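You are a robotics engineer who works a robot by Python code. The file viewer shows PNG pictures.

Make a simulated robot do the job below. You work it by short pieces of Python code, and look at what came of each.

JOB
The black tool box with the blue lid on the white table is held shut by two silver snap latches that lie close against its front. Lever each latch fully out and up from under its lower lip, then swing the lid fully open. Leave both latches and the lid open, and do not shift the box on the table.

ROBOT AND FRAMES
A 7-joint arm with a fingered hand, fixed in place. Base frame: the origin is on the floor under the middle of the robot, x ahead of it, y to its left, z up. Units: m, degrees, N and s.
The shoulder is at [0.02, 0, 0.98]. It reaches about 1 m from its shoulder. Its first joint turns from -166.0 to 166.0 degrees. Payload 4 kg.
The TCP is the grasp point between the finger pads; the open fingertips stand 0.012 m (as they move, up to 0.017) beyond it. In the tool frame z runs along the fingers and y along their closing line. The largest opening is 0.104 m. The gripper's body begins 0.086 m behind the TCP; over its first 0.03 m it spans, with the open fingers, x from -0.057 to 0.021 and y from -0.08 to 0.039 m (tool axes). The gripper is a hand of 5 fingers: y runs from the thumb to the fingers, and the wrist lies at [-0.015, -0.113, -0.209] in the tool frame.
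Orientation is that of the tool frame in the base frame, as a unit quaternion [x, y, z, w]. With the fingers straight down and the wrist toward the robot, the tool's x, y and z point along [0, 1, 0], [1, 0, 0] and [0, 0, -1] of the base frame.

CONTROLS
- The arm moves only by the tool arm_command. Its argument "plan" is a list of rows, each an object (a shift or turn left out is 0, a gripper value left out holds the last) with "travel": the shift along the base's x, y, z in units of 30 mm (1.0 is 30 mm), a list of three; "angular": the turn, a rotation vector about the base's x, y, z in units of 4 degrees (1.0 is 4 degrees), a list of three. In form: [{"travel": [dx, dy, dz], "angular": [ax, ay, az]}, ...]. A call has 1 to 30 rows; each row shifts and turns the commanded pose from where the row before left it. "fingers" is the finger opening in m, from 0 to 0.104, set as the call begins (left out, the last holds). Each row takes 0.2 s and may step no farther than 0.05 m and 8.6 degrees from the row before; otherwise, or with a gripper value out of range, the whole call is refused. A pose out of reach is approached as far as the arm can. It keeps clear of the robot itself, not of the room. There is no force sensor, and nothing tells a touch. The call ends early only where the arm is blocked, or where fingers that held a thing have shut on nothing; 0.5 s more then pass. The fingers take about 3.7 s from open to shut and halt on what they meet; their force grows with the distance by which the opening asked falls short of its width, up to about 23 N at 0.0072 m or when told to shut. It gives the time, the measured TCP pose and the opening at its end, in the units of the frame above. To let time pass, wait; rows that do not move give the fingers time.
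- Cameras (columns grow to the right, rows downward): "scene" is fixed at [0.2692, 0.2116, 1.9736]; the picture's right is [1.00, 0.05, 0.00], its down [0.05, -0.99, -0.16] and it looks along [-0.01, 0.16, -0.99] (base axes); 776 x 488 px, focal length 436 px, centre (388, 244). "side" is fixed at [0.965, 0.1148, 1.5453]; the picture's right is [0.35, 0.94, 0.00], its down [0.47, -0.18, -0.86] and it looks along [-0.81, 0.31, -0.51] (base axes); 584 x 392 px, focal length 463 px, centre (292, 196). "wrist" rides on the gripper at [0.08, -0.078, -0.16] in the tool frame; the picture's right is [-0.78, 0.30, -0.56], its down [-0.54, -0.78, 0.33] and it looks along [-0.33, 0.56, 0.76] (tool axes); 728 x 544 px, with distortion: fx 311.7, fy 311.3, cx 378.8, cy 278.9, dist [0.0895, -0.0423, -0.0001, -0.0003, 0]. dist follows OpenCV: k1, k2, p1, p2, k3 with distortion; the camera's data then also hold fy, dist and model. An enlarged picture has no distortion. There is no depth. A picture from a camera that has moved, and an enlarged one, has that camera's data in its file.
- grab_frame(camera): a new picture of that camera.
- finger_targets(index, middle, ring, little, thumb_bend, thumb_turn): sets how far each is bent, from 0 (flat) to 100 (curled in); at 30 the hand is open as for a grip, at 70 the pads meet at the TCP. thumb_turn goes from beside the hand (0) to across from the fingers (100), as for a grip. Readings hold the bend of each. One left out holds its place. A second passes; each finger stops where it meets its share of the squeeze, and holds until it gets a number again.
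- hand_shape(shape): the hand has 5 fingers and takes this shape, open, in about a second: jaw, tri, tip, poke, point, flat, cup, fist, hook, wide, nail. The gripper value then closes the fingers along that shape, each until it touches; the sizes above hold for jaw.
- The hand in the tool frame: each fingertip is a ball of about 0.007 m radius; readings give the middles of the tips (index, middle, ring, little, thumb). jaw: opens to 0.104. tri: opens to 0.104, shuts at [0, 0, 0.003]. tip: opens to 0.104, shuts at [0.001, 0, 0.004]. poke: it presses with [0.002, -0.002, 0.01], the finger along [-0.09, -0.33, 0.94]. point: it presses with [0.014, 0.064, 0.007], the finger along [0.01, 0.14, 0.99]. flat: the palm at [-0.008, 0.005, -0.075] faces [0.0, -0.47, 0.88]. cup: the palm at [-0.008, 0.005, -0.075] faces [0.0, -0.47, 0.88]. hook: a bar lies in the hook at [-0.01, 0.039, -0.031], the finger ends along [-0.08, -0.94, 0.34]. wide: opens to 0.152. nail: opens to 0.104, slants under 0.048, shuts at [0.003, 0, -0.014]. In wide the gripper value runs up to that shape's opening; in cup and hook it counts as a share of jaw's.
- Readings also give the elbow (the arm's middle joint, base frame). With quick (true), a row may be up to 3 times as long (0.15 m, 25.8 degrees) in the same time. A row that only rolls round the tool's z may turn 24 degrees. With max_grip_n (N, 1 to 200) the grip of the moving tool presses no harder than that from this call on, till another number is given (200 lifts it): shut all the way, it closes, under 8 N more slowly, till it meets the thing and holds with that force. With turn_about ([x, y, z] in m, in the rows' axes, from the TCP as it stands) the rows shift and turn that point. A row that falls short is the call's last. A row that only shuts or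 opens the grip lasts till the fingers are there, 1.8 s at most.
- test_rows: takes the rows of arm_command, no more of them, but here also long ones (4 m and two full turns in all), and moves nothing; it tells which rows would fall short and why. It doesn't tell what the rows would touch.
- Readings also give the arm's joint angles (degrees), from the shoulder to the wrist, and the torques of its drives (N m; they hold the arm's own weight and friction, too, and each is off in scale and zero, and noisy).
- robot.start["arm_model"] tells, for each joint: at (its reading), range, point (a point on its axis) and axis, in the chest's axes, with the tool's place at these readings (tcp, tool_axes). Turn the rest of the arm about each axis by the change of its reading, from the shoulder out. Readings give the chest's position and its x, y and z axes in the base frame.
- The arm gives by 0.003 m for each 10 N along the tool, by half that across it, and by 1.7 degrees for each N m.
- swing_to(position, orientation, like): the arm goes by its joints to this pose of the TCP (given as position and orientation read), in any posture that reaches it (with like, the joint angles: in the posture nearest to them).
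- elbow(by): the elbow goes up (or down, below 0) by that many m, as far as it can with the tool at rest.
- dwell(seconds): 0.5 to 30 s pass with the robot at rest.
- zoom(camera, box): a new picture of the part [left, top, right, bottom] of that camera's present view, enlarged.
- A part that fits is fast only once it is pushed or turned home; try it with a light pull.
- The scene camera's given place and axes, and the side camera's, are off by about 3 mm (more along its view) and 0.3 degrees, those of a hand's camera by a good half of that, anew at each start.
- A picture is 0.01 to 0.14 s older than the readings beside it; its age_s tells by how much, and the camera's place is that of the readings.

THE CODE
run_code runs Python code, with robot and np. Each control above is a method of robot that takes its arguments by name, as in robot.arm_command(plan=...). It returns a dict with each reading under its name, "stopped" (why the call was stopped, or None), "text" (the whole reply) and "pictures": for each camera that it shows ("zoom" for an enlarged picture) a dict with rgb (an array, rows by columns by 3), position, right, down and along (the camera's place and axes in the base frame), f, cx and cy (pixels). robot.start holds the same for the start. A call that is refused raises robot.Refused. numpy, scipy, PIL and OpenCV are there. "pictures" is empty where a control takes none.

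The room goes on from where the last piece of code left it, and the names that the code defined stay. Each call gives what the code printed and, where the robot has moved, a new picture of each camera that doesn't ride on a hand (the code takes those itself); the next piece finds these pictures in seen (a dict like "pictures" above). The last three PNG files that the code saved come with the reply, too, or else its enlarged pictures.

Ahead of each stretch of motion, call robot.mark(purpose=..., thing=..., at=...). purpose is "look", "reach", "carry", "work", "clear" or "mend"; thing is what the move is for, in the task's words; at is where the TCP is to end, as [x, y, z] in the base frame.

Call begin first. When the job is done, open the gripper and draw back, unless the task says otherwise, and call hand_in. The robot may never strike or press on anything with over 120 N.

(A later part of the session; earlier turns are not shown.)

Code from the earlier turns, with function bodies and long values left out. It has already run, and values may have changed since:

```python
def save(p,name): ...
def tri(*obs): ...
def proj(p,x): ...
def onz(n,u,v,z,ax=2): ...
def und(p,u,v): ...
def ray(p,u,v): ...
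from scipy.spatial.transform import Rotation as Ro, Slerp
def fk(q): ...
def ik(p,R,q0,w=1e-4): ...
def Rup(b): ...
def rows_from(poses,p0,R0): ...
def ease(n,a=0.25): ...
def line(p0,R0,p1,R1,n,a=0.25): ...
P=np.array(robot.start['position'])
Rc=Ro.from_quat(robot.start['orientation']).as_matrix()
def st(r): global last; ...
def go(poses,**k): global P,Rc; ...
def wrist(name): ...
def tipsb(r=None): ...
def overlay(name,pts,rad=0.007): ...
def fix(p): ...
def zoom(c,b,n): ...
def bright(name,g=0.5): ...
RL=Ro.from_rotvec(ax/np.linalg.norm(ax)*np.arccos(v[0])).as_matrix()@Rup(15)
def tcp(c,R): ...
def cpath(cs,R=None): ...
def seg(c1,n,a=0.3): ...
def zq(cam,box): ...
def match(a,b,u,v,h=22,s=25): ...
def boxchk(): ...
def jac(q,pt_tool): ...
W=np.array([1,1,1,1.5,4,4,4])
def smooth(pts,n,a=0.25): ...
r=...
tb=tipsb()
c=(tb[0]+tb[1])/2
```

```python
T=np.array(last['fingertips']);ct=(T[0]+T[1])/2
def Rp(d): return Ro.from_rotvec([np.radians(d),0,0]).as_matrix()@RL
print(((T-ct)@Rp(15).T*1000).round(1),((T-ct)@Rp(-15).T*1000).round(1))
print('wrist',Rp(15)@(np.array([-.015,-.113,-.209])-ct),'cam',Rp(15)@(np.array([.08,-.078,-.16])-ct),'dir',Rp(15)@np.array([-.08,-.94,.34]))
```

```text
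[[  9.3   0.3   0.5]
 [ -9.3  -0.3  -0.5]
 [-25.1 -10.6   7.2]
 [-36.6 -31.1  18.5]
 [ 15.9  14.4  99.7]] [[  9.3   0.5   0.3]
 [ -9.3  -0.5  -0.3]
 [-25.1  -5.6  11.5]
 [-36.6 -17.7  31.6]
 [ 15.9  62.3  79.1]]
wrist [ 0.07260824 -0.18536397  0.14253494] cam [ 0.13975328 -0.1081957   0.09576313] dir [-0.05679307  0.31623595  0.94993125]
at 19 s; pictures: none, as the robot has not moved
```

```python
def cpathR(cs,R0,R1,lead=1.0,a=0.25):
    sl=Slerp([0,1],Ro.from_matrix([R0,R1]));out=[]
    for c,s in zip(cs,ease(len(cs),a)):
        R=sl(min(1,s*lead)).as_matrix();out.append((tcp(c,R),R))
    return out
c0=P+Rc@ct
cs=smooth([c0,[0.4583,0.322,0.872],[0.4583,0.353,0.8695]],8)
ps=cpathR(cs,Rc,Rp(15),1.5)
for p,R in ps: print((p+R@ct).round(4),(p+R@T[4]).round(4),(p+R@np.array([-.015,-.113,-.209])).round(3))
t=robot.test_rows(plan=rows_from(ps,P,Rc))['text'];print(t)
if t.startswith('every'):
    robot.mark(purpose='reach',thing='right snap latch',at=ps[-1][0].tolist())
    go(ps);boxchk()
    wrist('w7');zoom('wrist',[320,230,480,350],'w8');overlay('w8',tipsb()[:3]);zoom('side',[275,318,365,378],'s8')
```

```text
[0.4586 0.2898 0.8856] [0.4745 0.328  0.9788] [0.531 0.145 1.069]
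[0.4585 0.2982 0.8808] [0.4744 0.3317 0.9757] [0.531 0.144 1.057]
[0.4584 0.3093 0.8755] [0.4742 0.3365 0.9724] [0.531 0.144 1.041]
[0.4583 0.3203 0.8723] [0.4742 0.3412 0.9708] [0.531 0.145 1.027]
[0.4583 0.3313 0.8709] [0.4742 0.3457 0.9705] [0.531 0.146 1.013]
[0.4583 0.3422 0.8699] [0.4742 0.3566 0.9696] [0.531 0.157 1.012]
[0.4583 0.3503 0.8695] [0.4742 0.3647 0.9692] [0.531 0.165 1.012]
[0.4583 0.353  0.8695] [0.4742 0.3674 0.9692] [0.531 0.168 1.012]
every row is in reach
fingertips at the last pose, as now bent (base frame): [[0.468, 0.353, 0.871], [0.448, 0.352, 0.87], [0.433, 0.342, 0.877], [0.422, 0.322, 0.889], [0.473, 0.369, 0.97]]
t 21.1 stopped None pos [0.458  0.3671 0.9031] err mm [-0.9  0.4 -0.1] rot err [-0.02 -0.24  0.22]
 bend [60.0, 53.0, 58.0, 67.0, 37.0, 95.0] w 0.0847 
 q [130.1, -52.1, 132.0, 89.8, 84.9, 96.2, 53.1] 
 tau [-0.38, 15.47, -5.95, -3.6, 0.48, 0.96, 0.09] elbow [0.2143, 0.2273, 1.2154]
 tips tool [[0.0082, 0.0319, -0.0164], [-0.0091, 0.0356, -0.0107], [-0.0284, 0.0304, -0.0149], [-0.0476, 0.0213, -0.0301], [0.0046, -0.0659, -0.0003]]
 tips base [[0.4669, 0.3536, 0.87], [0.4483, 0.3531, 0.8688], [0.4325, 0.3427, 0.8765], [0.421, 0.3221, 0.8878], [0.4713, 0.37, 0.9677]]
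scene FR (0.24mm/px) (1, -7, 1.0)
scene (0.73mm/px) BL,BR,table [(-1, 0, 1.0), (-1, -2, 1.0), (0, 0, 1.0)]
side (0.25mm/px) lid,ledge,plate,keeper [(7, -2, 1.0), (6, -1, 0.98), (6, 25, 0.36), (6, -1, 0.82)]
w8 4.54 times; it has an f, cx and cy of its own 1413.9 269.2 221.4
s8 6.49 times; it has an f, cx and cy of its own 3001.6 110.3 -790.3
at 21 s; pictures: scene, side, w7.png, w8.png, s8.png
```

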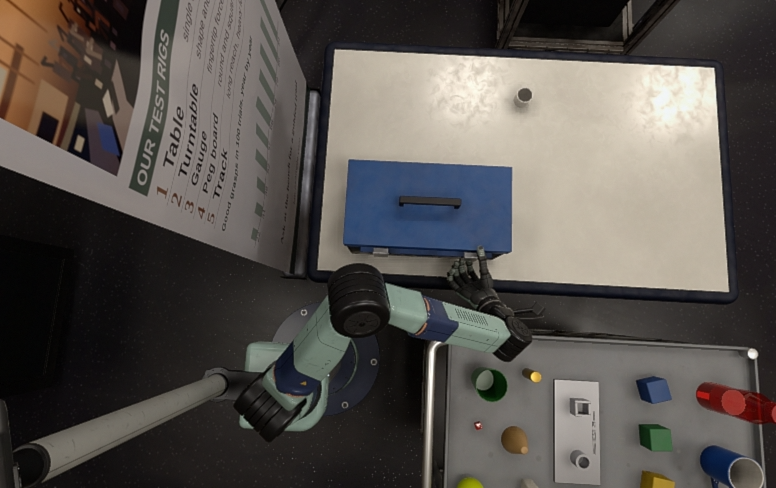

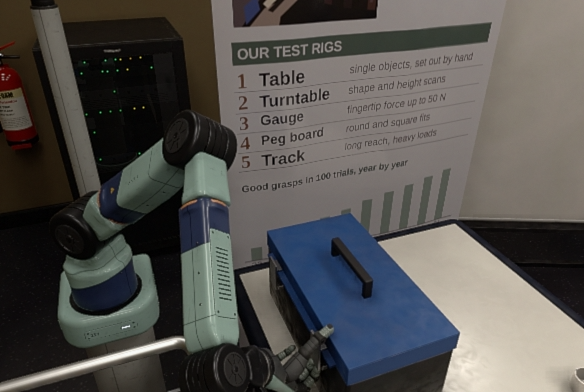

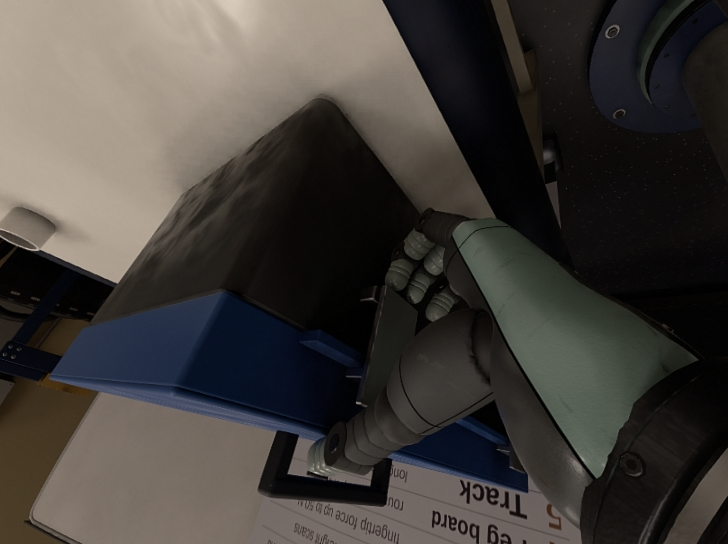

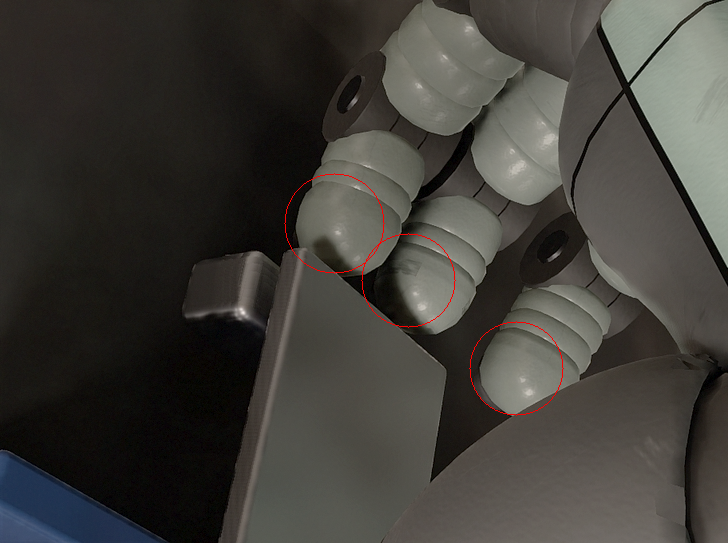

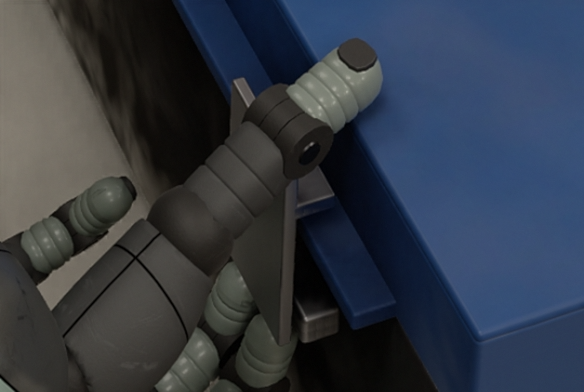

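```python
print(onz('w8',305,246,0.4778,0),onz('w8',285,252,0.4778,0),onz('w8',447,368,0.4428,0),'index visual',onz('w8',343,230,0.467,0))
ps=cpathR(seg([0.4588,0.354,0.8745],4),Rc,Rp(10))
robot.mark(purpose='work',thing='right snap latch',at=ps[-1][0].tolist())
go(ps);tfree=np.array(last['joint torques'])
r=robot.finger_targets(thumb_bend=45);st(r)
boxchk()
wrist('w7');zoom('wrist',[320,230,480,350],'w8');overlay('w8',tipsb()[:3]);zoom('side',[275,318,365,378],'s8')
```

```text
[0.4778 0.3486 0.8808] [0.4778 0.3517 0.8812] [0.4428 0.3478 0.881 ] index visual [0.467  0.3518 0.8715]
t 22.6 stopped None pos [0.4595 0.3708 0.907 ] err mm [0.1 0.2 0.2] rot err [ 0.26 -0.22  0.1 ]
 bend [59.0, 53.0, 58.0, 67.0, 34.0, 93.0] w 0.0842 
 q [128.0, -51.5, 129.8, 88.4, 82.0, 95.2, 57.5] 
 tau [-0.91, 15.65, -5.39, -4.35, 0.72, 1.04, 0.09] elbow [0.2032, 0.2344, 1.2168]
 tips tool [[0.0072, 0.0333, -0.0174], [-0.0103, 0.0371, -0.0102], [-0.0284, 0.0304, -0.0149], [-0.0476, 0.0213, -0.0301], [0.0068, -0.0644, 0.0007]]
 tips base [[0.4675, 0.3532, 0.874], [0.4483, 0.3539, 0.8727], [0.4339, 0.3444, 0.8825], [0.4224, 0.3248, 0.8955], [0.4744, 0.3805, 0.9693]]
t 23.5 stopped None pos [0.4607 0.3706 0.9102] err mm [ 1.3 -0.   3.4] rot err [ 0.26  0.17 -0.18]
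 bend [56.0, 51.0, 58.0, 67.0, 37.0, 100.0] w 0.0788 
 q [128.1, -51.4, 129.8, 87.9, 82.0, 95.6, 58.1] 
 tau [-1.61, 11.72, -3.37, -1.97, -0.97, 0.52, -0.07] elbow [0.2032, 0.2344, 1.2168]
 tips tool [[0.0077, 0.0366, -0.0166], [-0.0112, 0.0391, -0.0101], [-0.0284, 0.0304, -0.0149], [-0.0476, 0.0213, -0.0301], [-0.0022, -0.0556, 0.0026]]
 tips base [[0.4681, 0.3536, 0.8737], [0.448, 0.3534, 0.8742], [0.4348, 0.3443, 0.8859], [0.4233, 0.3248, 0.8989], [0.4658, 0.3782, 0.9651]]
scene FR (0.24mm/px) (-2, -6, 1.0)
scene (0.73mm/px) BL,BR,table [(-2, 0, 1.0), (-1, -2, 1.0), (0, 0, 1.0)]
side (0.25mm/px) lid,ledge,plate,keeper [(5, -3, 1.0), (5, -2, 0.97), (-25, 9, 0.48), (4, -2, 0.74)]
w8 4.54 times; it has an f, cx and cy of its own 1413.9 269.2 221.4
s8 6.49 times; it has an f, cx and cy of its own 3001.6 110.3 -790.3
at 24 s; pictures: scene, side, w7.png, w8.png, s8.png
```

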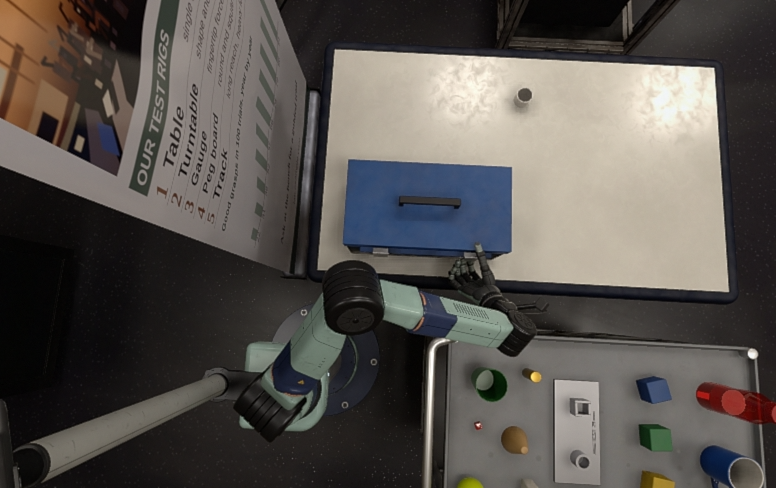

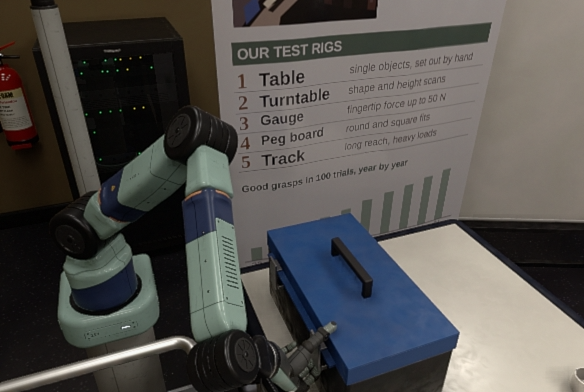

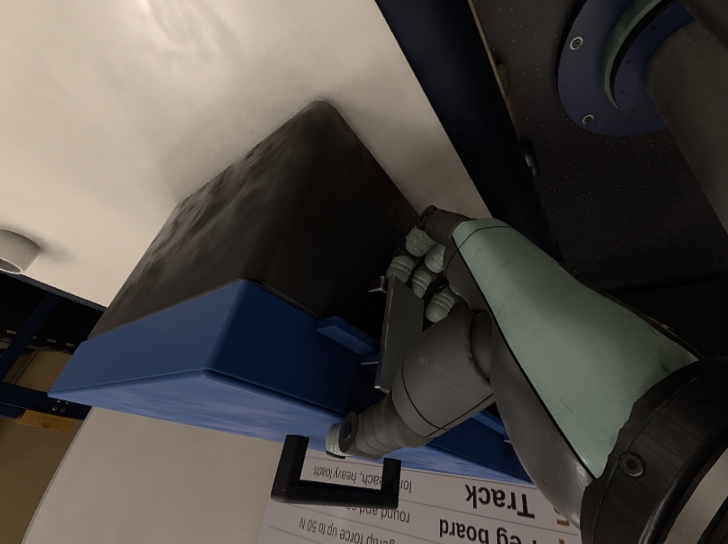

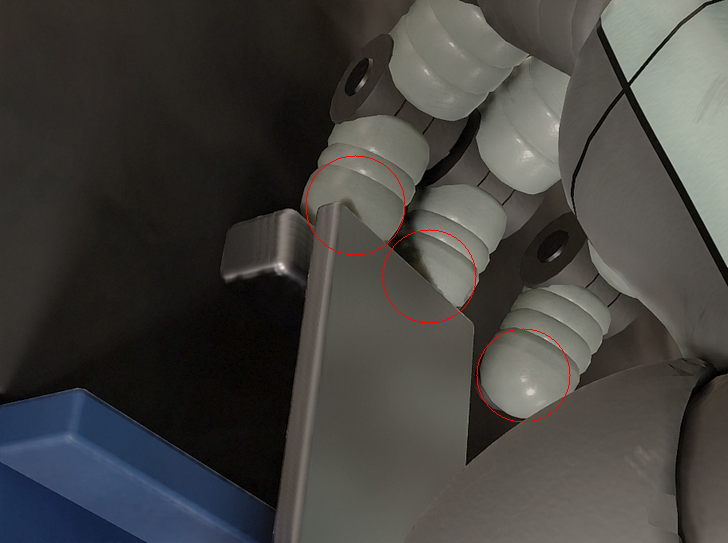

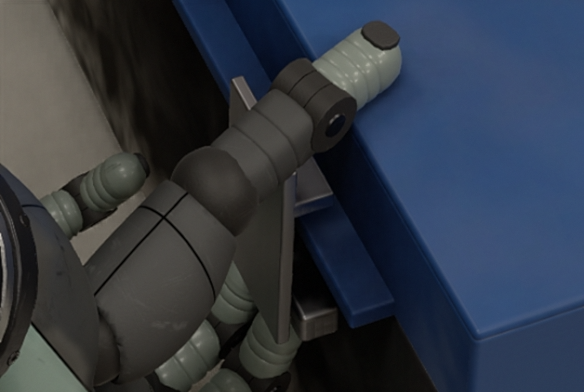

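```python
def about(piv,deg,n,shift=(0,0,0),a=0.3,p0=None,R0=None):
    p0=P if p0 is None else p0;R0=Rc if R0 is None else R0;out=[]
    for s in ease(n,a):
        D=Ro.from_rotvec([np.radians(deg*s),0,0]).as_matrix();out.append((piv+D@(p0-piv)+s*np.array(shift),D@R0))
    return out
def force(t0):
    J=jac(last['joint angles'],ct);t=np.array(last['joint torques'])
    F=np.linalg.lstsq(J.T*W[:,None],(t-t0)*W,rcond=None)[0];print('force by hand',F.round(1),(t-t0-J.T@F).round(2))
piv=np.array([0.466,0.378,0.956])
ps=about(piv,-5,4)
robot.mark(purpose='work',thing='right snap latch',at=ps[-1][0].tolist())
go(ps);force(tfree);boxchk()
wrist('w7');zoom('wrist',[290,230,510,400],'w8');overlay('w8',tipsb()[:3]);zoom('side',[275,318,365,378],'s8')
```

```text
t 24.7 stopped None pos [0.4603 0.3681 0.9104] err mm [0.9 1.7 2.7] rot err [ 1.06  0.03 -0.24]
 bend [55.0, 49.0, 58.0, 67.0, 37.0, 100.0] w 0.0795 
 q [126.8, -50.7, 128.4, 87.4, 78.8, 94.7, 61.0] 
 tau [-0.41, 12.8, -4.94, -2.04, -0.97, 0.61, 0.0] elbow [0.1958, 0.2333, 1.22]
 tips tool [[0.008, 0.0365, -0.0161], [-0.0098, 0.0402, -0.0103], [-0.0284, 0.0304, -0.0149], [-0.0476, 0.0213, -0.0301], [-0.0045, -0.0551, 0.0019]]
 tips base [[0.4679, 0.349, 0.8753], [0.4489, 0.3483, 0.8744], [0.4345, 0.3401, 0.888], [0.4229, 0.3216, 0.9024], [0.4633, 0.3783, 0.9647]]
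force by hand [-1.9 -3.3 -5.8] [-0.3   0.67  0.35 -0.13 -0.12 -0.09 -0.18]
scene FR (0.24mm/px) (-10, -2, 1.0)
scene (0.73mm/px) BL,BR,table [(-3, -1, 1.0), (-3, 0, 1.0), (0, -1, 0.97)]
side (0.25mm/px) lid,ledge,plate,keeper [(-4, -8, 1.0), (-3, -7, 0.97), (-25, -4, 0.49), (-3, -7, 0.84)]
w8 3.22 times; it has an f, cx and cy of its own 1003.6 297.6 157.2
s8 6.49 times; it has an f, cx and cy of its own 3001.6 110.3 -790.3
at 25 s; pictures: scene, side, w7.png, w8.png, s8.png
```

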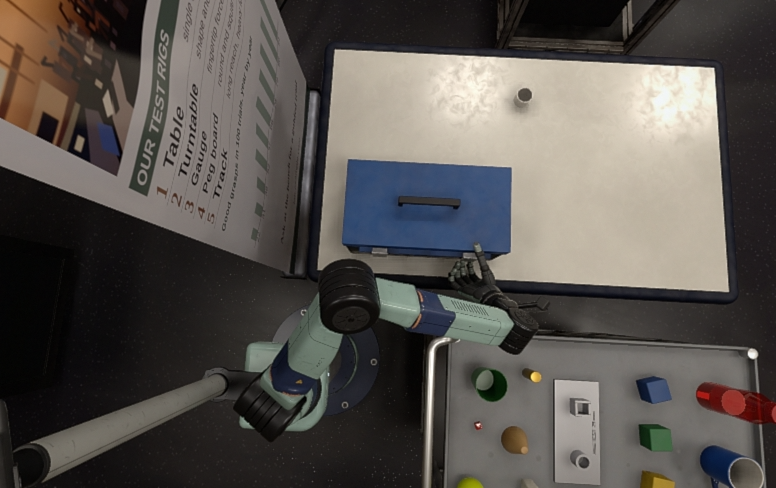

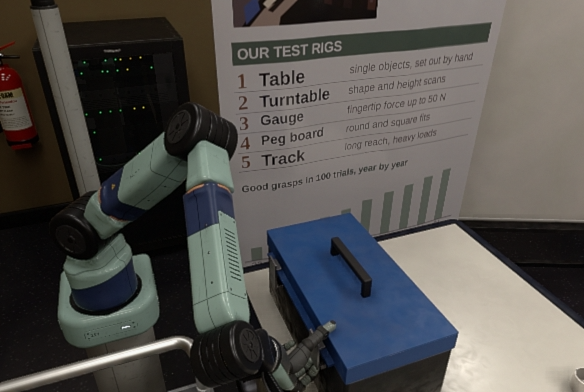

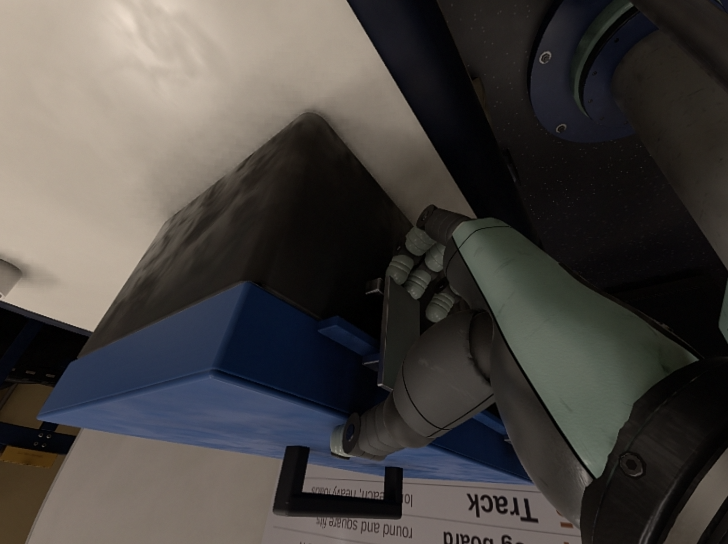

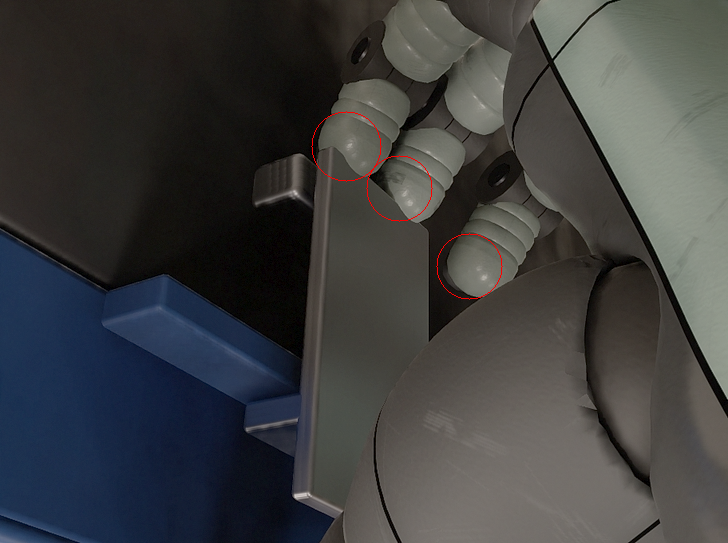

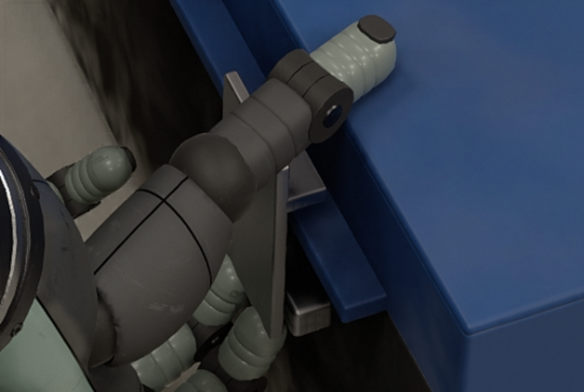

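```python
def about3(piv,rv,n,shift=(0,0,0),a=0.3,p0=None,R0=None):
    p0=P if p0 is None else p0;R0=Rc if R0 is None else R0;out=[]
    for s in ease(n,a):
        D=Ro.from_rotvec(np.radians(rv)*s).as_matrix();out.append((piv+D@(p0-piv)+s*np.array(shift),D@R0))
    return out
ps=about3(piv,[7.5,1.5,0],5,shift=(0,0,-0.001))
p1,R1=ps[-1];ps+=[(p1+np.array([0,0,0.005*s]),R1) for s in ease(3)]
for p,R in ps: print((p+R@ct).round(4))
robot.mark(purpose='work',thing='right snap latch',at=ps[-1][0].tolist())
go(ps);force(tfree);boxchk()
wrist('w7');zoom('wrist',[340,240,460,330],'w8');overlay('w8',tipsb()[:3]);zoom('side',[275,332,365,392],'s8')
```

```text
[0.4586 0.3479 0.8765]
[0.458  0.3508 0.8752]
[0.4575 0.3537 0.8741]
[0.4569 0.3566 0.8731]
[0.4567 0.3576 0.8727]
[0.4567 0.3576 0.8742]
[0.4567 0.3576 0.8763]
[0.4567 0.3576 0.8777]
t 26.7 stopped None pos [0.4603 0.3726 0.9123] err mm [ 2.2 -0.2  1.5] rot err [-0.18 -0.3  -0.12]
 bend [56.0, 50.0, 58.0, 67.0, 38.0, 100.0] w 0.0779 
 q [129.3, -51.4, 131.4, 87.9, 82.8, 96.4, 57.6] 
 tau [-2.69, 14.1, -3.29, -3.13, -0.1, 1.24, 0.04] elbow [0.2087, 0.2298, 1.2201]
 tips tool [[0.0078, 0.036, -0.0162], [-0.0098, 0.0402, -0.0103], [-0.0284, 0.0304, -0.0149], [-0.0476, 0.0213, -0.0301], [-0.0052, -0.0535, 0.0015]]
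 tips base [[0.4672, 0.3574, 0.8757], [0.4482, 0.3568, 0.8746], [0.434, 0.3471, 0.8875], [0.4228, 0.3271, 0.9001], [0.4636, 0.3761, 0.9659]]
force by hand [-3.5  1.  -3.7] [-0.06  0.63  0.44 -0.04 -0.08 -0.07 -0.08]
scene FR (0.24mm/px) (-10, -2, 1.0)
scene (0.73mm/px) BL,BR,table [(-3, -1, 1.0), (-3, 0, 1.0), (0, 0, 1.0)]
side (0.25mm/px) lid,ledge,plate,keeper [(-4, -8, 1.0), (-3, -7, 0.97), (-2, 25, 0.44), (-3, -7, 0.65)]
w8 6.04 times; it has an f, cx and cy of its own 1882.5 236.8 234.7
s8 6.49 times; it has an f, cx and cy of its own 3001.6 110.3 -879.8
at 27 s; pictures: scene, side, w7.png, w8.png, s8.png
```

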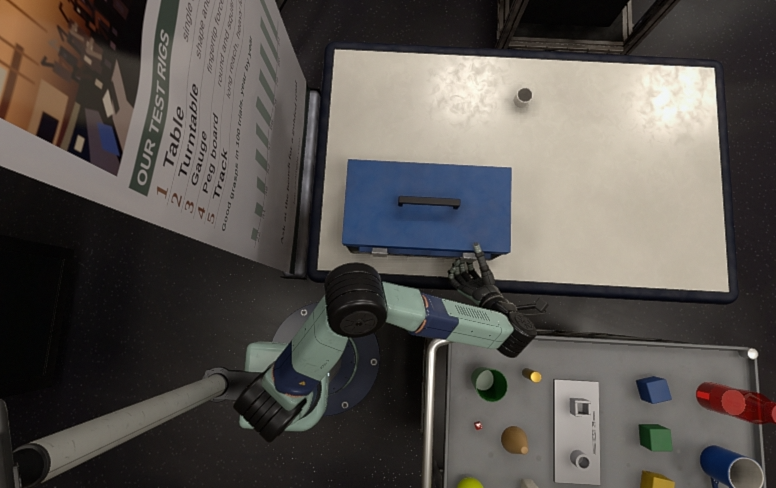

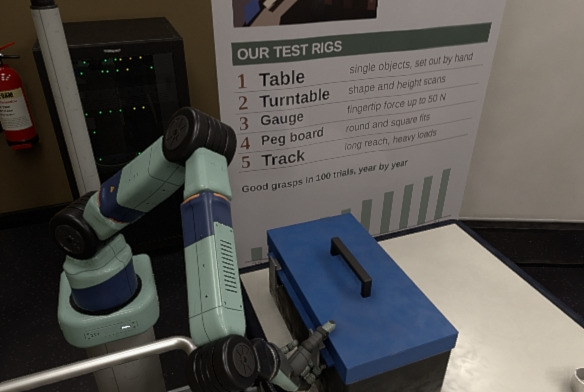

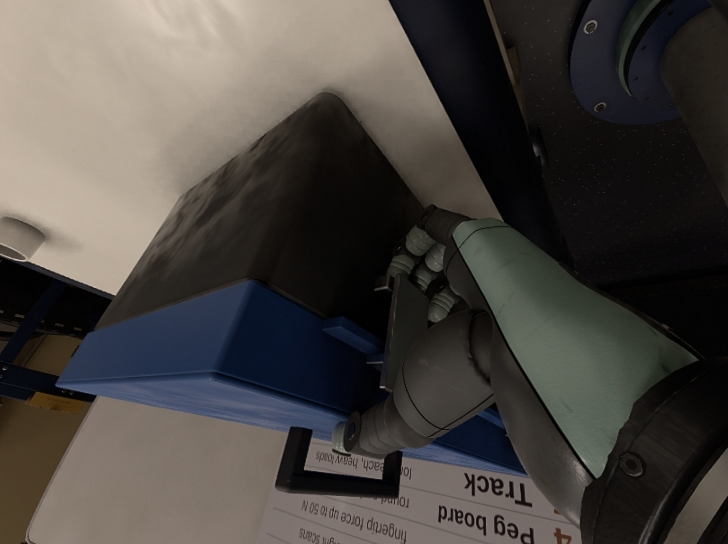

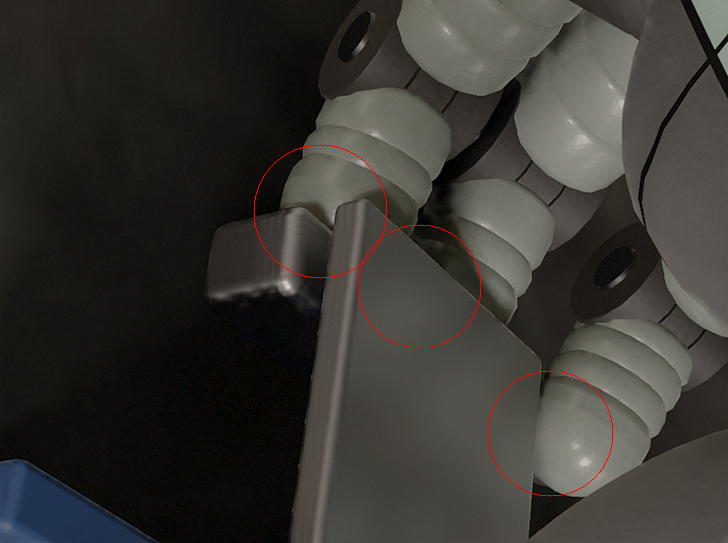

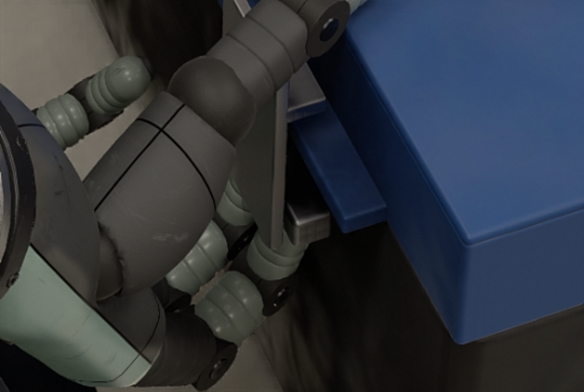

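```python
piv=np.array([0.464,0.376,0.957])
ps=about3(piv,[-3,0,0],3,shift=(0.0015,0,-0.001))
robot.mark(purpose='work',thing='right snap latch',at=ps[-1][0].tolist())
go(ps,max_grip_n=200)
r=robot.finger_targets(thumb_bend=50);st(r);force(tfree)
ps=[(P+np.array([0,0,0.004*s]),Rc) for s in ease(2)]
ps+=about3(piv+[0,0,0.004],[-3,0,0],3,p0=ps[-1][0],shift=(0,0.001,0))
go(ps);force(tfree);boxchk()
wrist('w7');zoom('wrist',[340,240,460,330],'w8');overlay('w8',tipsb()[:3]);zoom('side',[275,322,365,382],'s8')
```

```text
t 27.8 stopped None pos [0.4588 0.3718 0.9136] err mm [-0.8  1.5  3.6] rot err [ 1.09 -0.76  0.06]
 bend [54.0, 49.0, 58.0, 67.0, 38.0, 98.0] w 0.0782 
 q [128.4, -51.1, 130.3, 87.9, 81.7, 95.9, 58.5] 
 tau [0.69, 14.09, -7.17, -2.89, -0.02, -0.05, 0.77] elbow [0.2064, 0.2312, 1.2193]
 tips tool [[0.01, 0.0376, -0.0154], [-0.0099, 0.0413, -0.0102], [-0.0284, 0.0304, -0.0149], [-0.0476, 0.0213, -0.0301], [0.0008, -0.0536, 0.0021]]
 tips base [[0.4675, 0.3568, 0.8755], [0.4467, 0.3548, 0.8752], [0.4328, 0.3455, 0.8894], [0.4215, 0.3259, 0.9024], [0.467, 0.3794, 0.9661]]
t 28.6 stopped None pos [0.46   0.3712 0.9146] err mm [0.4 0.9 4.6] rot err [ 1.12 -0.92  0.07]
 bend [54.0, 48.0, 58.0, 67.0, 39.0, 98.0] w 0.0778 
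 q [128.4, -51.0, 130.3, 87.9, 81.7, 95.9, 58.6] 
 tau [0.69, 12.99, -6.78, -2.75, -0.22, -0.62, 0.91] elbow [0.2029, 0.2312, 1.2184]
 tips tool [[0.0084, 0.0378, -0.0153], [-0.0099, 0.0413, -0.0102], [-0.0284, 0.0304, -0.0149], [-0.0476, 0.0213, -0.0301], [0.0011, -0.0514, 0.0011]]
 tips base [[0.4673, 0.3558, 0.8766], [0.4481, 0.3543, 0.8762], [0.4341, 0.3449, 0.8903], [0.4227, 0.3253, 0.9033], [0.4684, 0.3777, 0.9649]]
force by hand [ 3.5 -2.4 -6.3] [-0.7   0.78 -0.22  0.31 -0.   -0.08  0.72]
t 30.0 stopped None pos [0.4595 0.3701 0.917 ] err mm [-0.1  1.2  2.6] rot err [ 1.52 -1.01  0.35]
 bend [51.0, 46.0, 58.0, 67.0, 40.0, 97.0] w 0.0783 
 q [127.4, -50.6, 129.0, 87.3, 79.8, 95.8, 60.2] 
 tau [0.71, 15.2, -7.58, -4.1, 0.05, 0.26, 0.86] elbow [0.1946, 0.2317, 1.2193]
 tips tool [[0.0087, 0.0409, -0.0149], [-0.0102, 0.0437, -0.0087], [-0.0284, 0.0304, -0.0149], [-0.0476, 0.0213, -0.0301], [0.0023, -0.051, 0.0022]]
 tips base [[0.4666, 0.353, 0.8767], [0.4466, 0.3523, 0.8769], [0.4337, 0.3426, 0.8939], [0.4224, 0.3236, 0.9077], [0.4684, 0.3803, 0.9663]]
force by hand [ 2.4 -3.6 -1.2] [-0.81  0.33 -0.46 -0.36 -0.1  -0.04  0.72]
scene FR (0.24mm/px) (-8, -2, 1.0)
scene (0.73mm/px) BL,BR,table [(-3, 0, 1.0), (-3, -1, 1.0), (0, 0, 1.0)]
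side (0.25mm/px) lid,ledge,plate,keeper [(-2, -7, 1.0), (-1, -5, 0.98), (-24, -21, 0.69), (-1, -5, 0.78)]
w8 6.04 times; it has an f, cx and cy of its own 1882.5 236.8 234.7
s8 6.49 times; it has an f, cx and cy of its own 3001.6 110.3 -816.3
at 30 s; pictures: scene, side, w7.png, w8.png, s8.png
```

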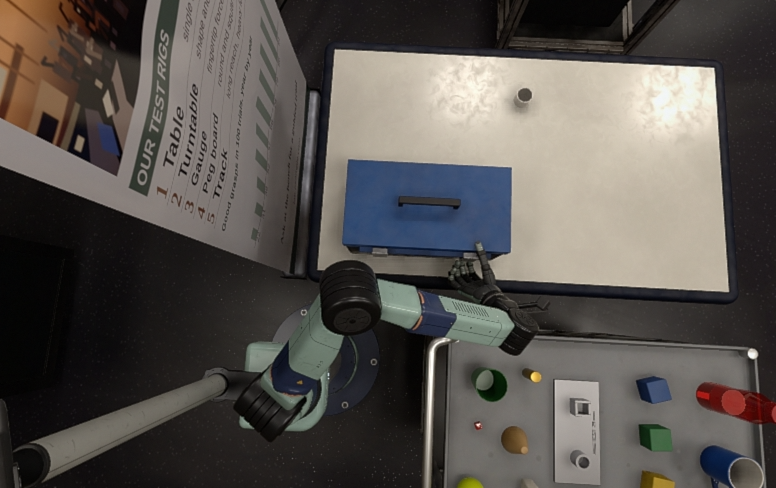

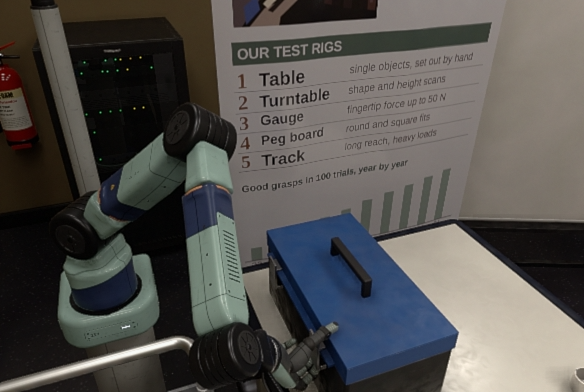

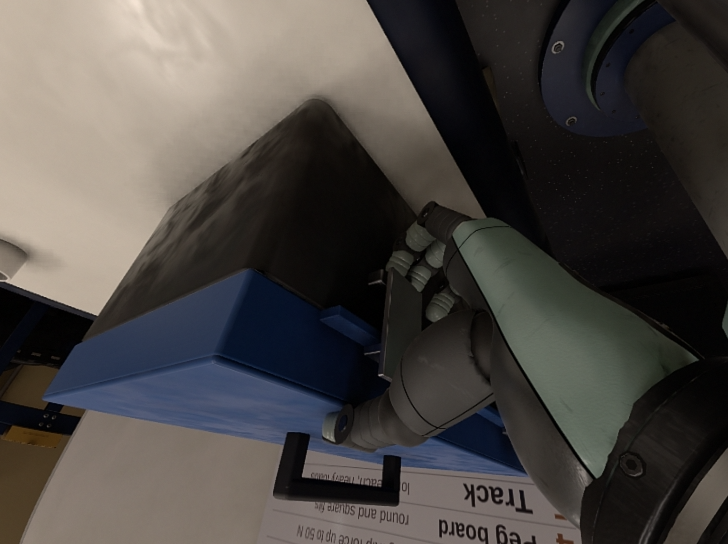

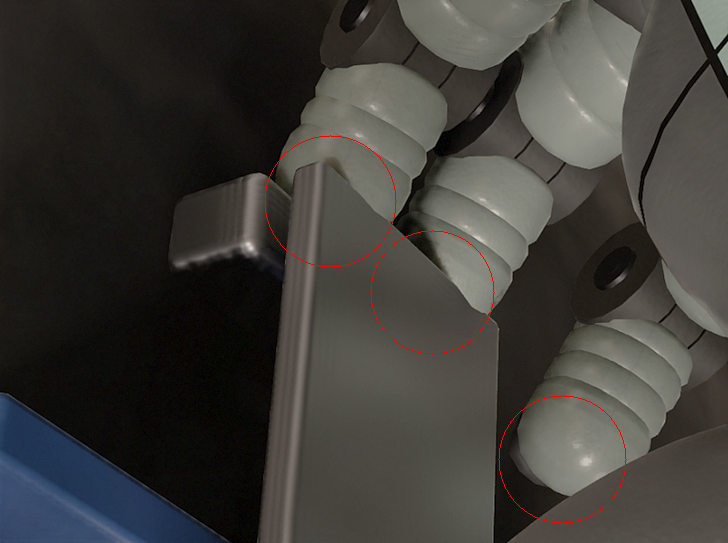

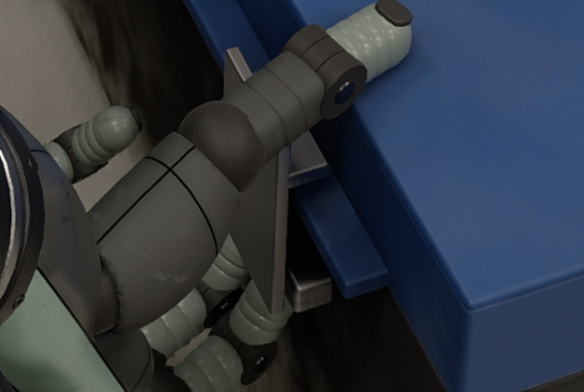

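```python
piv=np.array([0.468,0.380,0.957])
ps=about3(piv,[-3,0,0],3,shift=(0,0,-0.001))
robot.mark(purpose='work',thing='right snap latch',at=ps[-1][0].tolist())
go(ps);force(tfree);boxchk()
wrist('w7');zoom('wrist',[340,240,460,330],'w8');overlay('w8',tipsb()[:3]);zoom('side',[275,322,365,382],'s8')
```

```text
t 30.9 stopped None pos [0.4596 0.3677 0.9154] err mm [-0.   1.   1.4] rot err [ 1.99 -0.87  0.2 ]
 bend [50.0, 45.0, 58.0, 67.0, 40.0, 97.0] w 0.0794 
 q [126.6, -50.5, 127.8, 86.7, 78.1, 95.7, 62.1] 
 tau [0.3, 14.96, -7.86, -3.09, -0.42, 0.7, 0.6] elbow [0.1959, 0.2351, 1.2213]
 tips tool [[0.0087, 0.0409, -0.0149], [-0.0103, 0.0456, -0.0096], [-0.0284, 0.0304, -0.0149], [-0.0476, 0.0213, -0.0301], [0.0023, -0.051, 0.0022]]
 tips base [[0.4666, 0.3488, 0.8758], [0.4464, 0.347, 0.8745], [0.4337, 0.3393, 0.8936], [0.4224, 0.3209, 0.9083], [0.4687, 0.38, 0.9642]]
force by hand [ 0.2 -5.1 -1.1] [-1.12  0.28 -0.87 -0.1  -0.07 -0.05  0.45]
scene FR (0.24mm/px) (-3, -3, 1.0)
scene (0.73mm/px) BL,BR,table [(-2, 1, 1.0), (-2, -1, 1.0), (-1, -1, 0.94)]
side (0.25mm/px) lid,ledge,plate,keeper [(1, -3, 1.0), (1, -2, 0.98), (-22, -25, 0.71), (1, -2, 0.89)]
w8 6.04 times; it has an f, cx and cy of its own 1882.5 236.8 234.7
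s8 6.49 times; it has an f, cx and cy of its own 3001.6 110.3 -816.3
at 31 s; pictures: scene, side, w7.png, w8.png, s8.png
```

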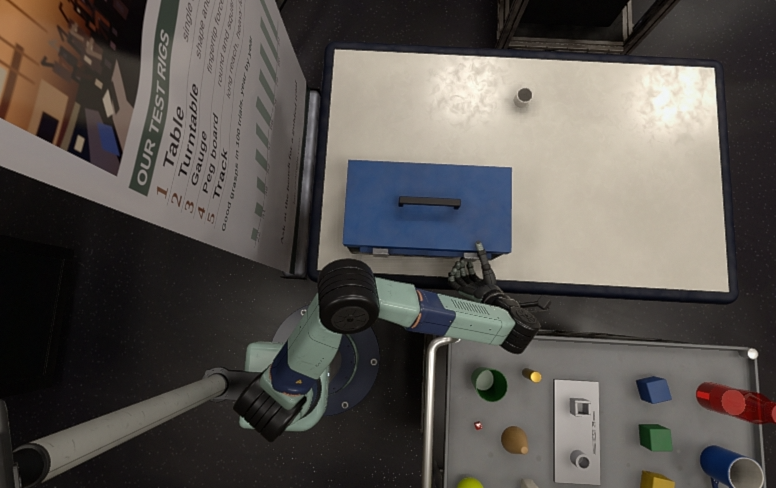

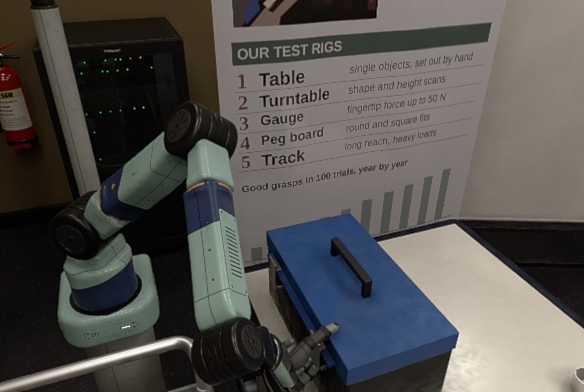

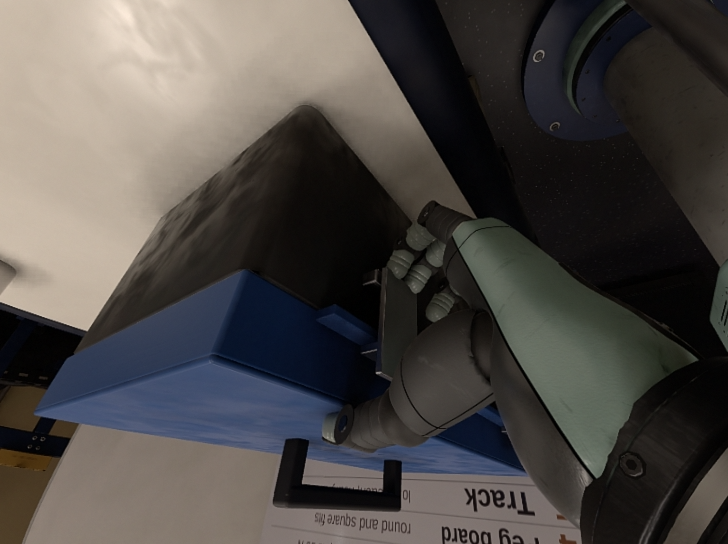

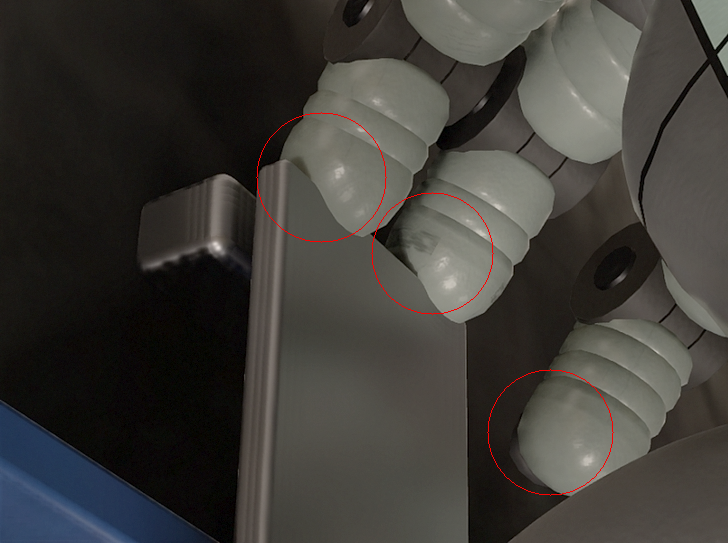

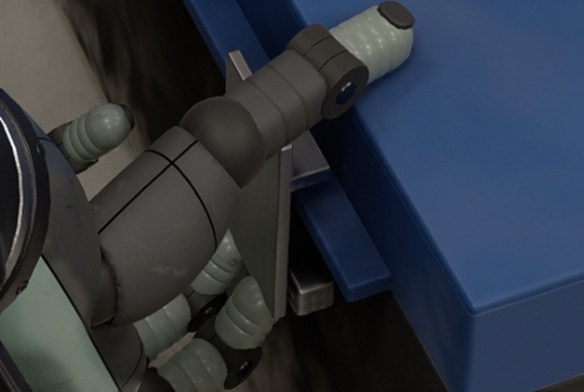

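```python
ps=about3(piv,[1.5,0,0],3,shift=(0,0,-0.009))
robot.mark(purpose='mend',thing='right snap latch',at=ps[-1][0].tolist())
go(ps,max_grip_n=15);force(tfree);boxchk()
zoom('wrist',[340,240,460,330],'w8');overlay('w8',tipsb()[:3]);zoom('side',[275,322,365,382],'s8')
```

```text
t 32.1 stopped None pos [0.4604 0.3682 0.9117] err mm [0.8 0.4 7. ] rot err [ 0.81 -0.82  0.15]
 bend [54.0, 48.0, 58.0, 67.0, 37.0, 98.0] w 0.0807 
 q [126.7, -51.1, 128.0, 86.9, 78.7, 95.5, 61.6] 
 tau [-0.03, 7.92, -4.92, -0.97, -1.23, -2.82, 0.85] elbow [0.1956, 0.2374, 1.2221]
 tips tool [[0.009, 0.0377, -0.0161], [-0.0094, 0.0407, -0.0098], [-0.0284, 0.0304, -0.0149], [-0.0476, 0.0213, -0.0301], [0.0006, -0.0559, 0.0023]]
 tips base [[0.4685, 0.3491, 0.8752], [0.4488, 0.3487, 0.8753], [0.4345, 0.34, 0.8898], [0.4231, 0.3215, 0.9044], [0.4686, 0.3807, 0.9656]]
force by hand [  6.7   0.2 -18.7] [-1.37  2.02  0.2   0.53 -0.13 -0.24  0.56]
scene FR (0.24mm/px) (-3, -3, 1.0)
scene (0.73mm/px) BL,BR,table [(-2, 1, 1.0), (-2, -1, 1.0), (0, 0, 0.97)]
side (0.25mm/px) lid,ledge,plate,keeper [(1, -3, 1.0), (1, -2, 0.98), (-25, -8, 0.68), (1, -2, 0.9)]
w8 6.04 times; it has an f, cx and cy of its own 1882.5 236.8 234.7
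s8 6.49 times; it has an f, cx and cy of its own 3001.6 110.3 -816.3
at 32 s; pictures: scene, side, w8.png, s8.png
```

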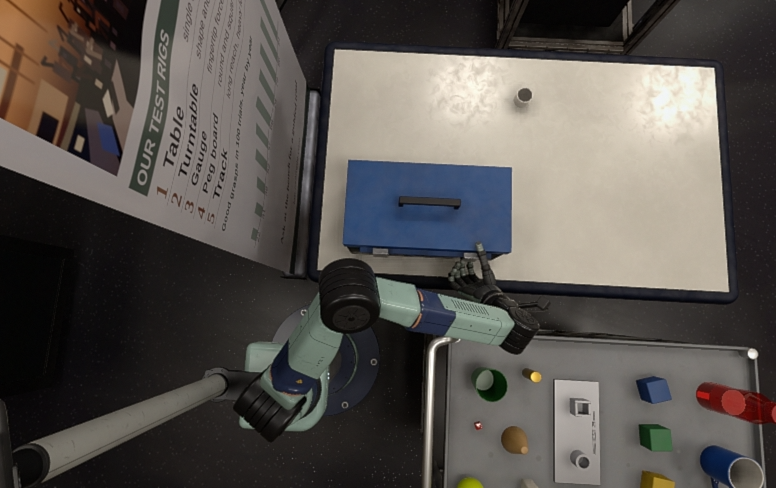

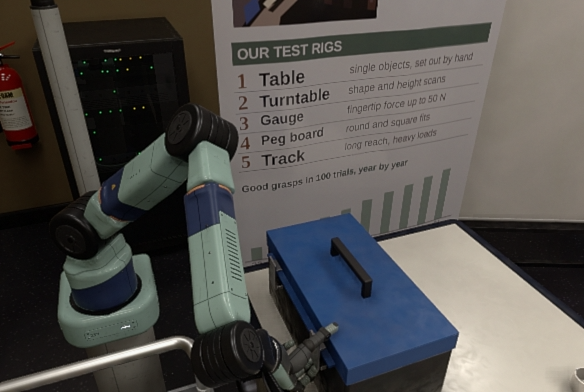

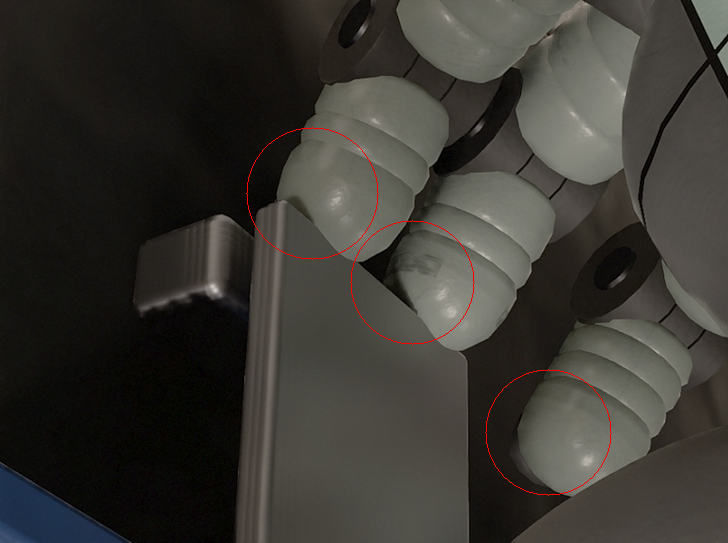

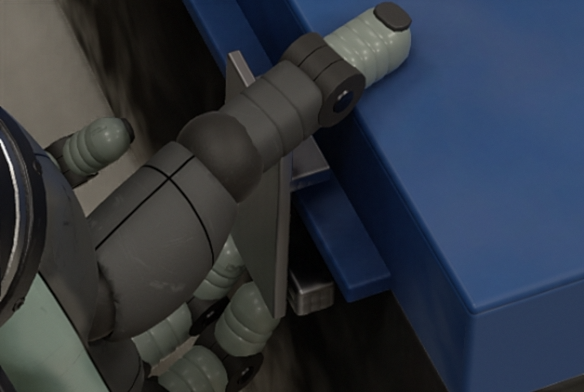

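```python
robot.mark(purpose='mend',thing='right snap latch',at=P.tolist())
r=robot.finger_targets(thumb_bend=21);st(r);force(tfree)
T=np.array(last['fingertips']);cf=ct.copy();ct=T[4].copy()
c0=P+Rc@ct;print(c0)
cs=smooth([c0,[c0[0]-0.002,c0[1]-0.004,0.971],[0.4605,0.3565,0.968],[0.460,0.3565,0.951]],10)
ps=cpathR(cs,Rc,Rp(-40),1.1)
for p,R in ps: print((p+R@ct).round(4),(p+R@cf).round(4),(p+R@np.array([-.015,-.113,-.209])).round(3))
t=robot.test_rows(plan=rows_from(ps,P,Rc))['text'];print(t)
if t.startswith('every') and c0[2]>0.963:
    robot.mark(purpose='reach',thing='right snap latch',at=ps[-1][0].tolist())
    go(ps);tfree=np.array(last['joint torques']);boxchk()
    wrist('w7');zoom('wrist',[240,380,440,530],'w8');overlay('w8',tipsb()[4:]);zoom('side',[275,322,365,382],'s8')
```

```text
t 33.5 stopped None pos [0.4595 0.3663 0.9052] err mm [-0.1 -1.5  0.5] rot err [-0.15 -0.19 -0.15]
 bend [54.0, 49.0, 58.0, 67.0, 21.0, 94.0] w 0.092 
 q [126.8, -51.6, 128.1, 86.7, 78.4, 95.5, 62.2] 
 tau [-0.01, 15.79, -6.31, -3.89, 0.42, 0.95, 0.11] elbow [0.1977, 0.2378, 1.2175]
 tips tool [[0.009, 0.0377, -0.0161], [-0.0094, 0.0407, -0.0098], [-0.0284, 0.0304, -0.0149], [-0.0476, 0.0213, -0.0301], [0.0054, -0.0679, -0.0022]]
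 tips base [[0.4671, 0.3465, 0.869], [0.4474, 0.3463, 0.8692], [0.4332, 0.3378, 0.884], [0.4219, 0.3197, 0.899], [0.4763, 0.3793, 0.9699]]
force by hand [ 0.3 -2.1  0.4] [-0.14  0.09 -0.11  0.12  0.01 -0.01  0.  ]
[0.47663368 0.3806757  0.9693871 ]
[0.4765 0.3803 0.9697] [0.4581 0.3459 0.875 ] [0.535 0.192 1.049]
[0.4758 0.3788 0.9706] [0.4577 0.338  0.8784] [0.534 0.196 1.063]
[0.4737 0.3752 0.971 ] [0.456  0.3241 0.8839] [0.532 0.204 1.084]
[0.4689 0.3679 0.9705] [0.4515 0.3073 0.8897] [0.527 0.211 1.102]
[0.4634 0.3602 0.9695] [0.4464 0.2908 0.896 ] [0.521 0.219 1.118]
[0.4605 0.3565 0.968 ] [0.4439 0.2792 0.9029] [0.518 0.234 1.132]
[0.4602 0.3565 0.9644] [0.444  0.2723 0.9084] [0.517 0.253 1.141]
[0.46   0.3565 0.9576] [0.4441 0.2664 0.9115] [0.517 0.274 1.145]
[0.46   0.3565 0.9527] [0.4441 0.2658 0.9077] [0.517 0.276 1.141]
[0.46   0.3565 0.951 ] [0.4441 0.2658 0.906 ] [0.517 0.276 1.14 ]
every row is in reach
fingertips at the last pose, as now bent (base frame): [[0.454, 0.262, 0.903], [0.434, 0.261, 0.903], [0.419, 0.265, 0.919], [0.409, 0.263, 0.943], [0.46, 0.357, 0.952]]
t 36.0 stopped None pos [0.4458 0.2995 0.9198] err mm [ 1.1 -1.8  5.7] rot err [ 1.21 -0.67 -0.36]
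 bend [54.0, 49.0, 58.0, 67.0, 15.0, 93.0] w 0.0954 
 q [113.2, -53.5, 110.6, 78.5, 47.6, 100.8, 83.6] 
 tau [-1.07, 10.53, -3.64, -1.2, -0.92, 0.36, 0.24] elbow [0.1387, 0.2826, 1.2058]
 tips tool [[0.009, 0.0377, -0.0161], [-0.0094, 0.0407, -0.0098], [-0.0284, 0.0304, -0.0149], [-0.0476, 0.0213, -0.0301], [0.007, -0.0718, -0.0025]]
 tips base [[0.4542, 0.2603, 0.9074], [0.4345, 0.26, 0.9073], [0.4198, 0.264, 0.9235], [0.408, 0.261, 0.9466], [0.4631, 0.3569, 0.96]]
scene FR (0.24mm/px) (-3, -3, 1.0)
scene (0.73mm/px) BL,BR,table [(-2, 1, 1.0), (-2, -1, 1.0), (1, -17, 0.67)]
side (0.25mm/px) lid,ledge,plate,keeper [(2, -3, 0.99), (1, -2, 0.97), (1, -1, 0.52), (1, -1, 0.93)]
w8 3.71 times; it has an f, cx and cy of its own 1156.6 503.4 -361.3
s8 6.49 times; it has an f, cx and cy of its own 3001.6 110.3 -816.3
at 36 s; pictures: scene, side, w7.png, w8.png, s8.png
```

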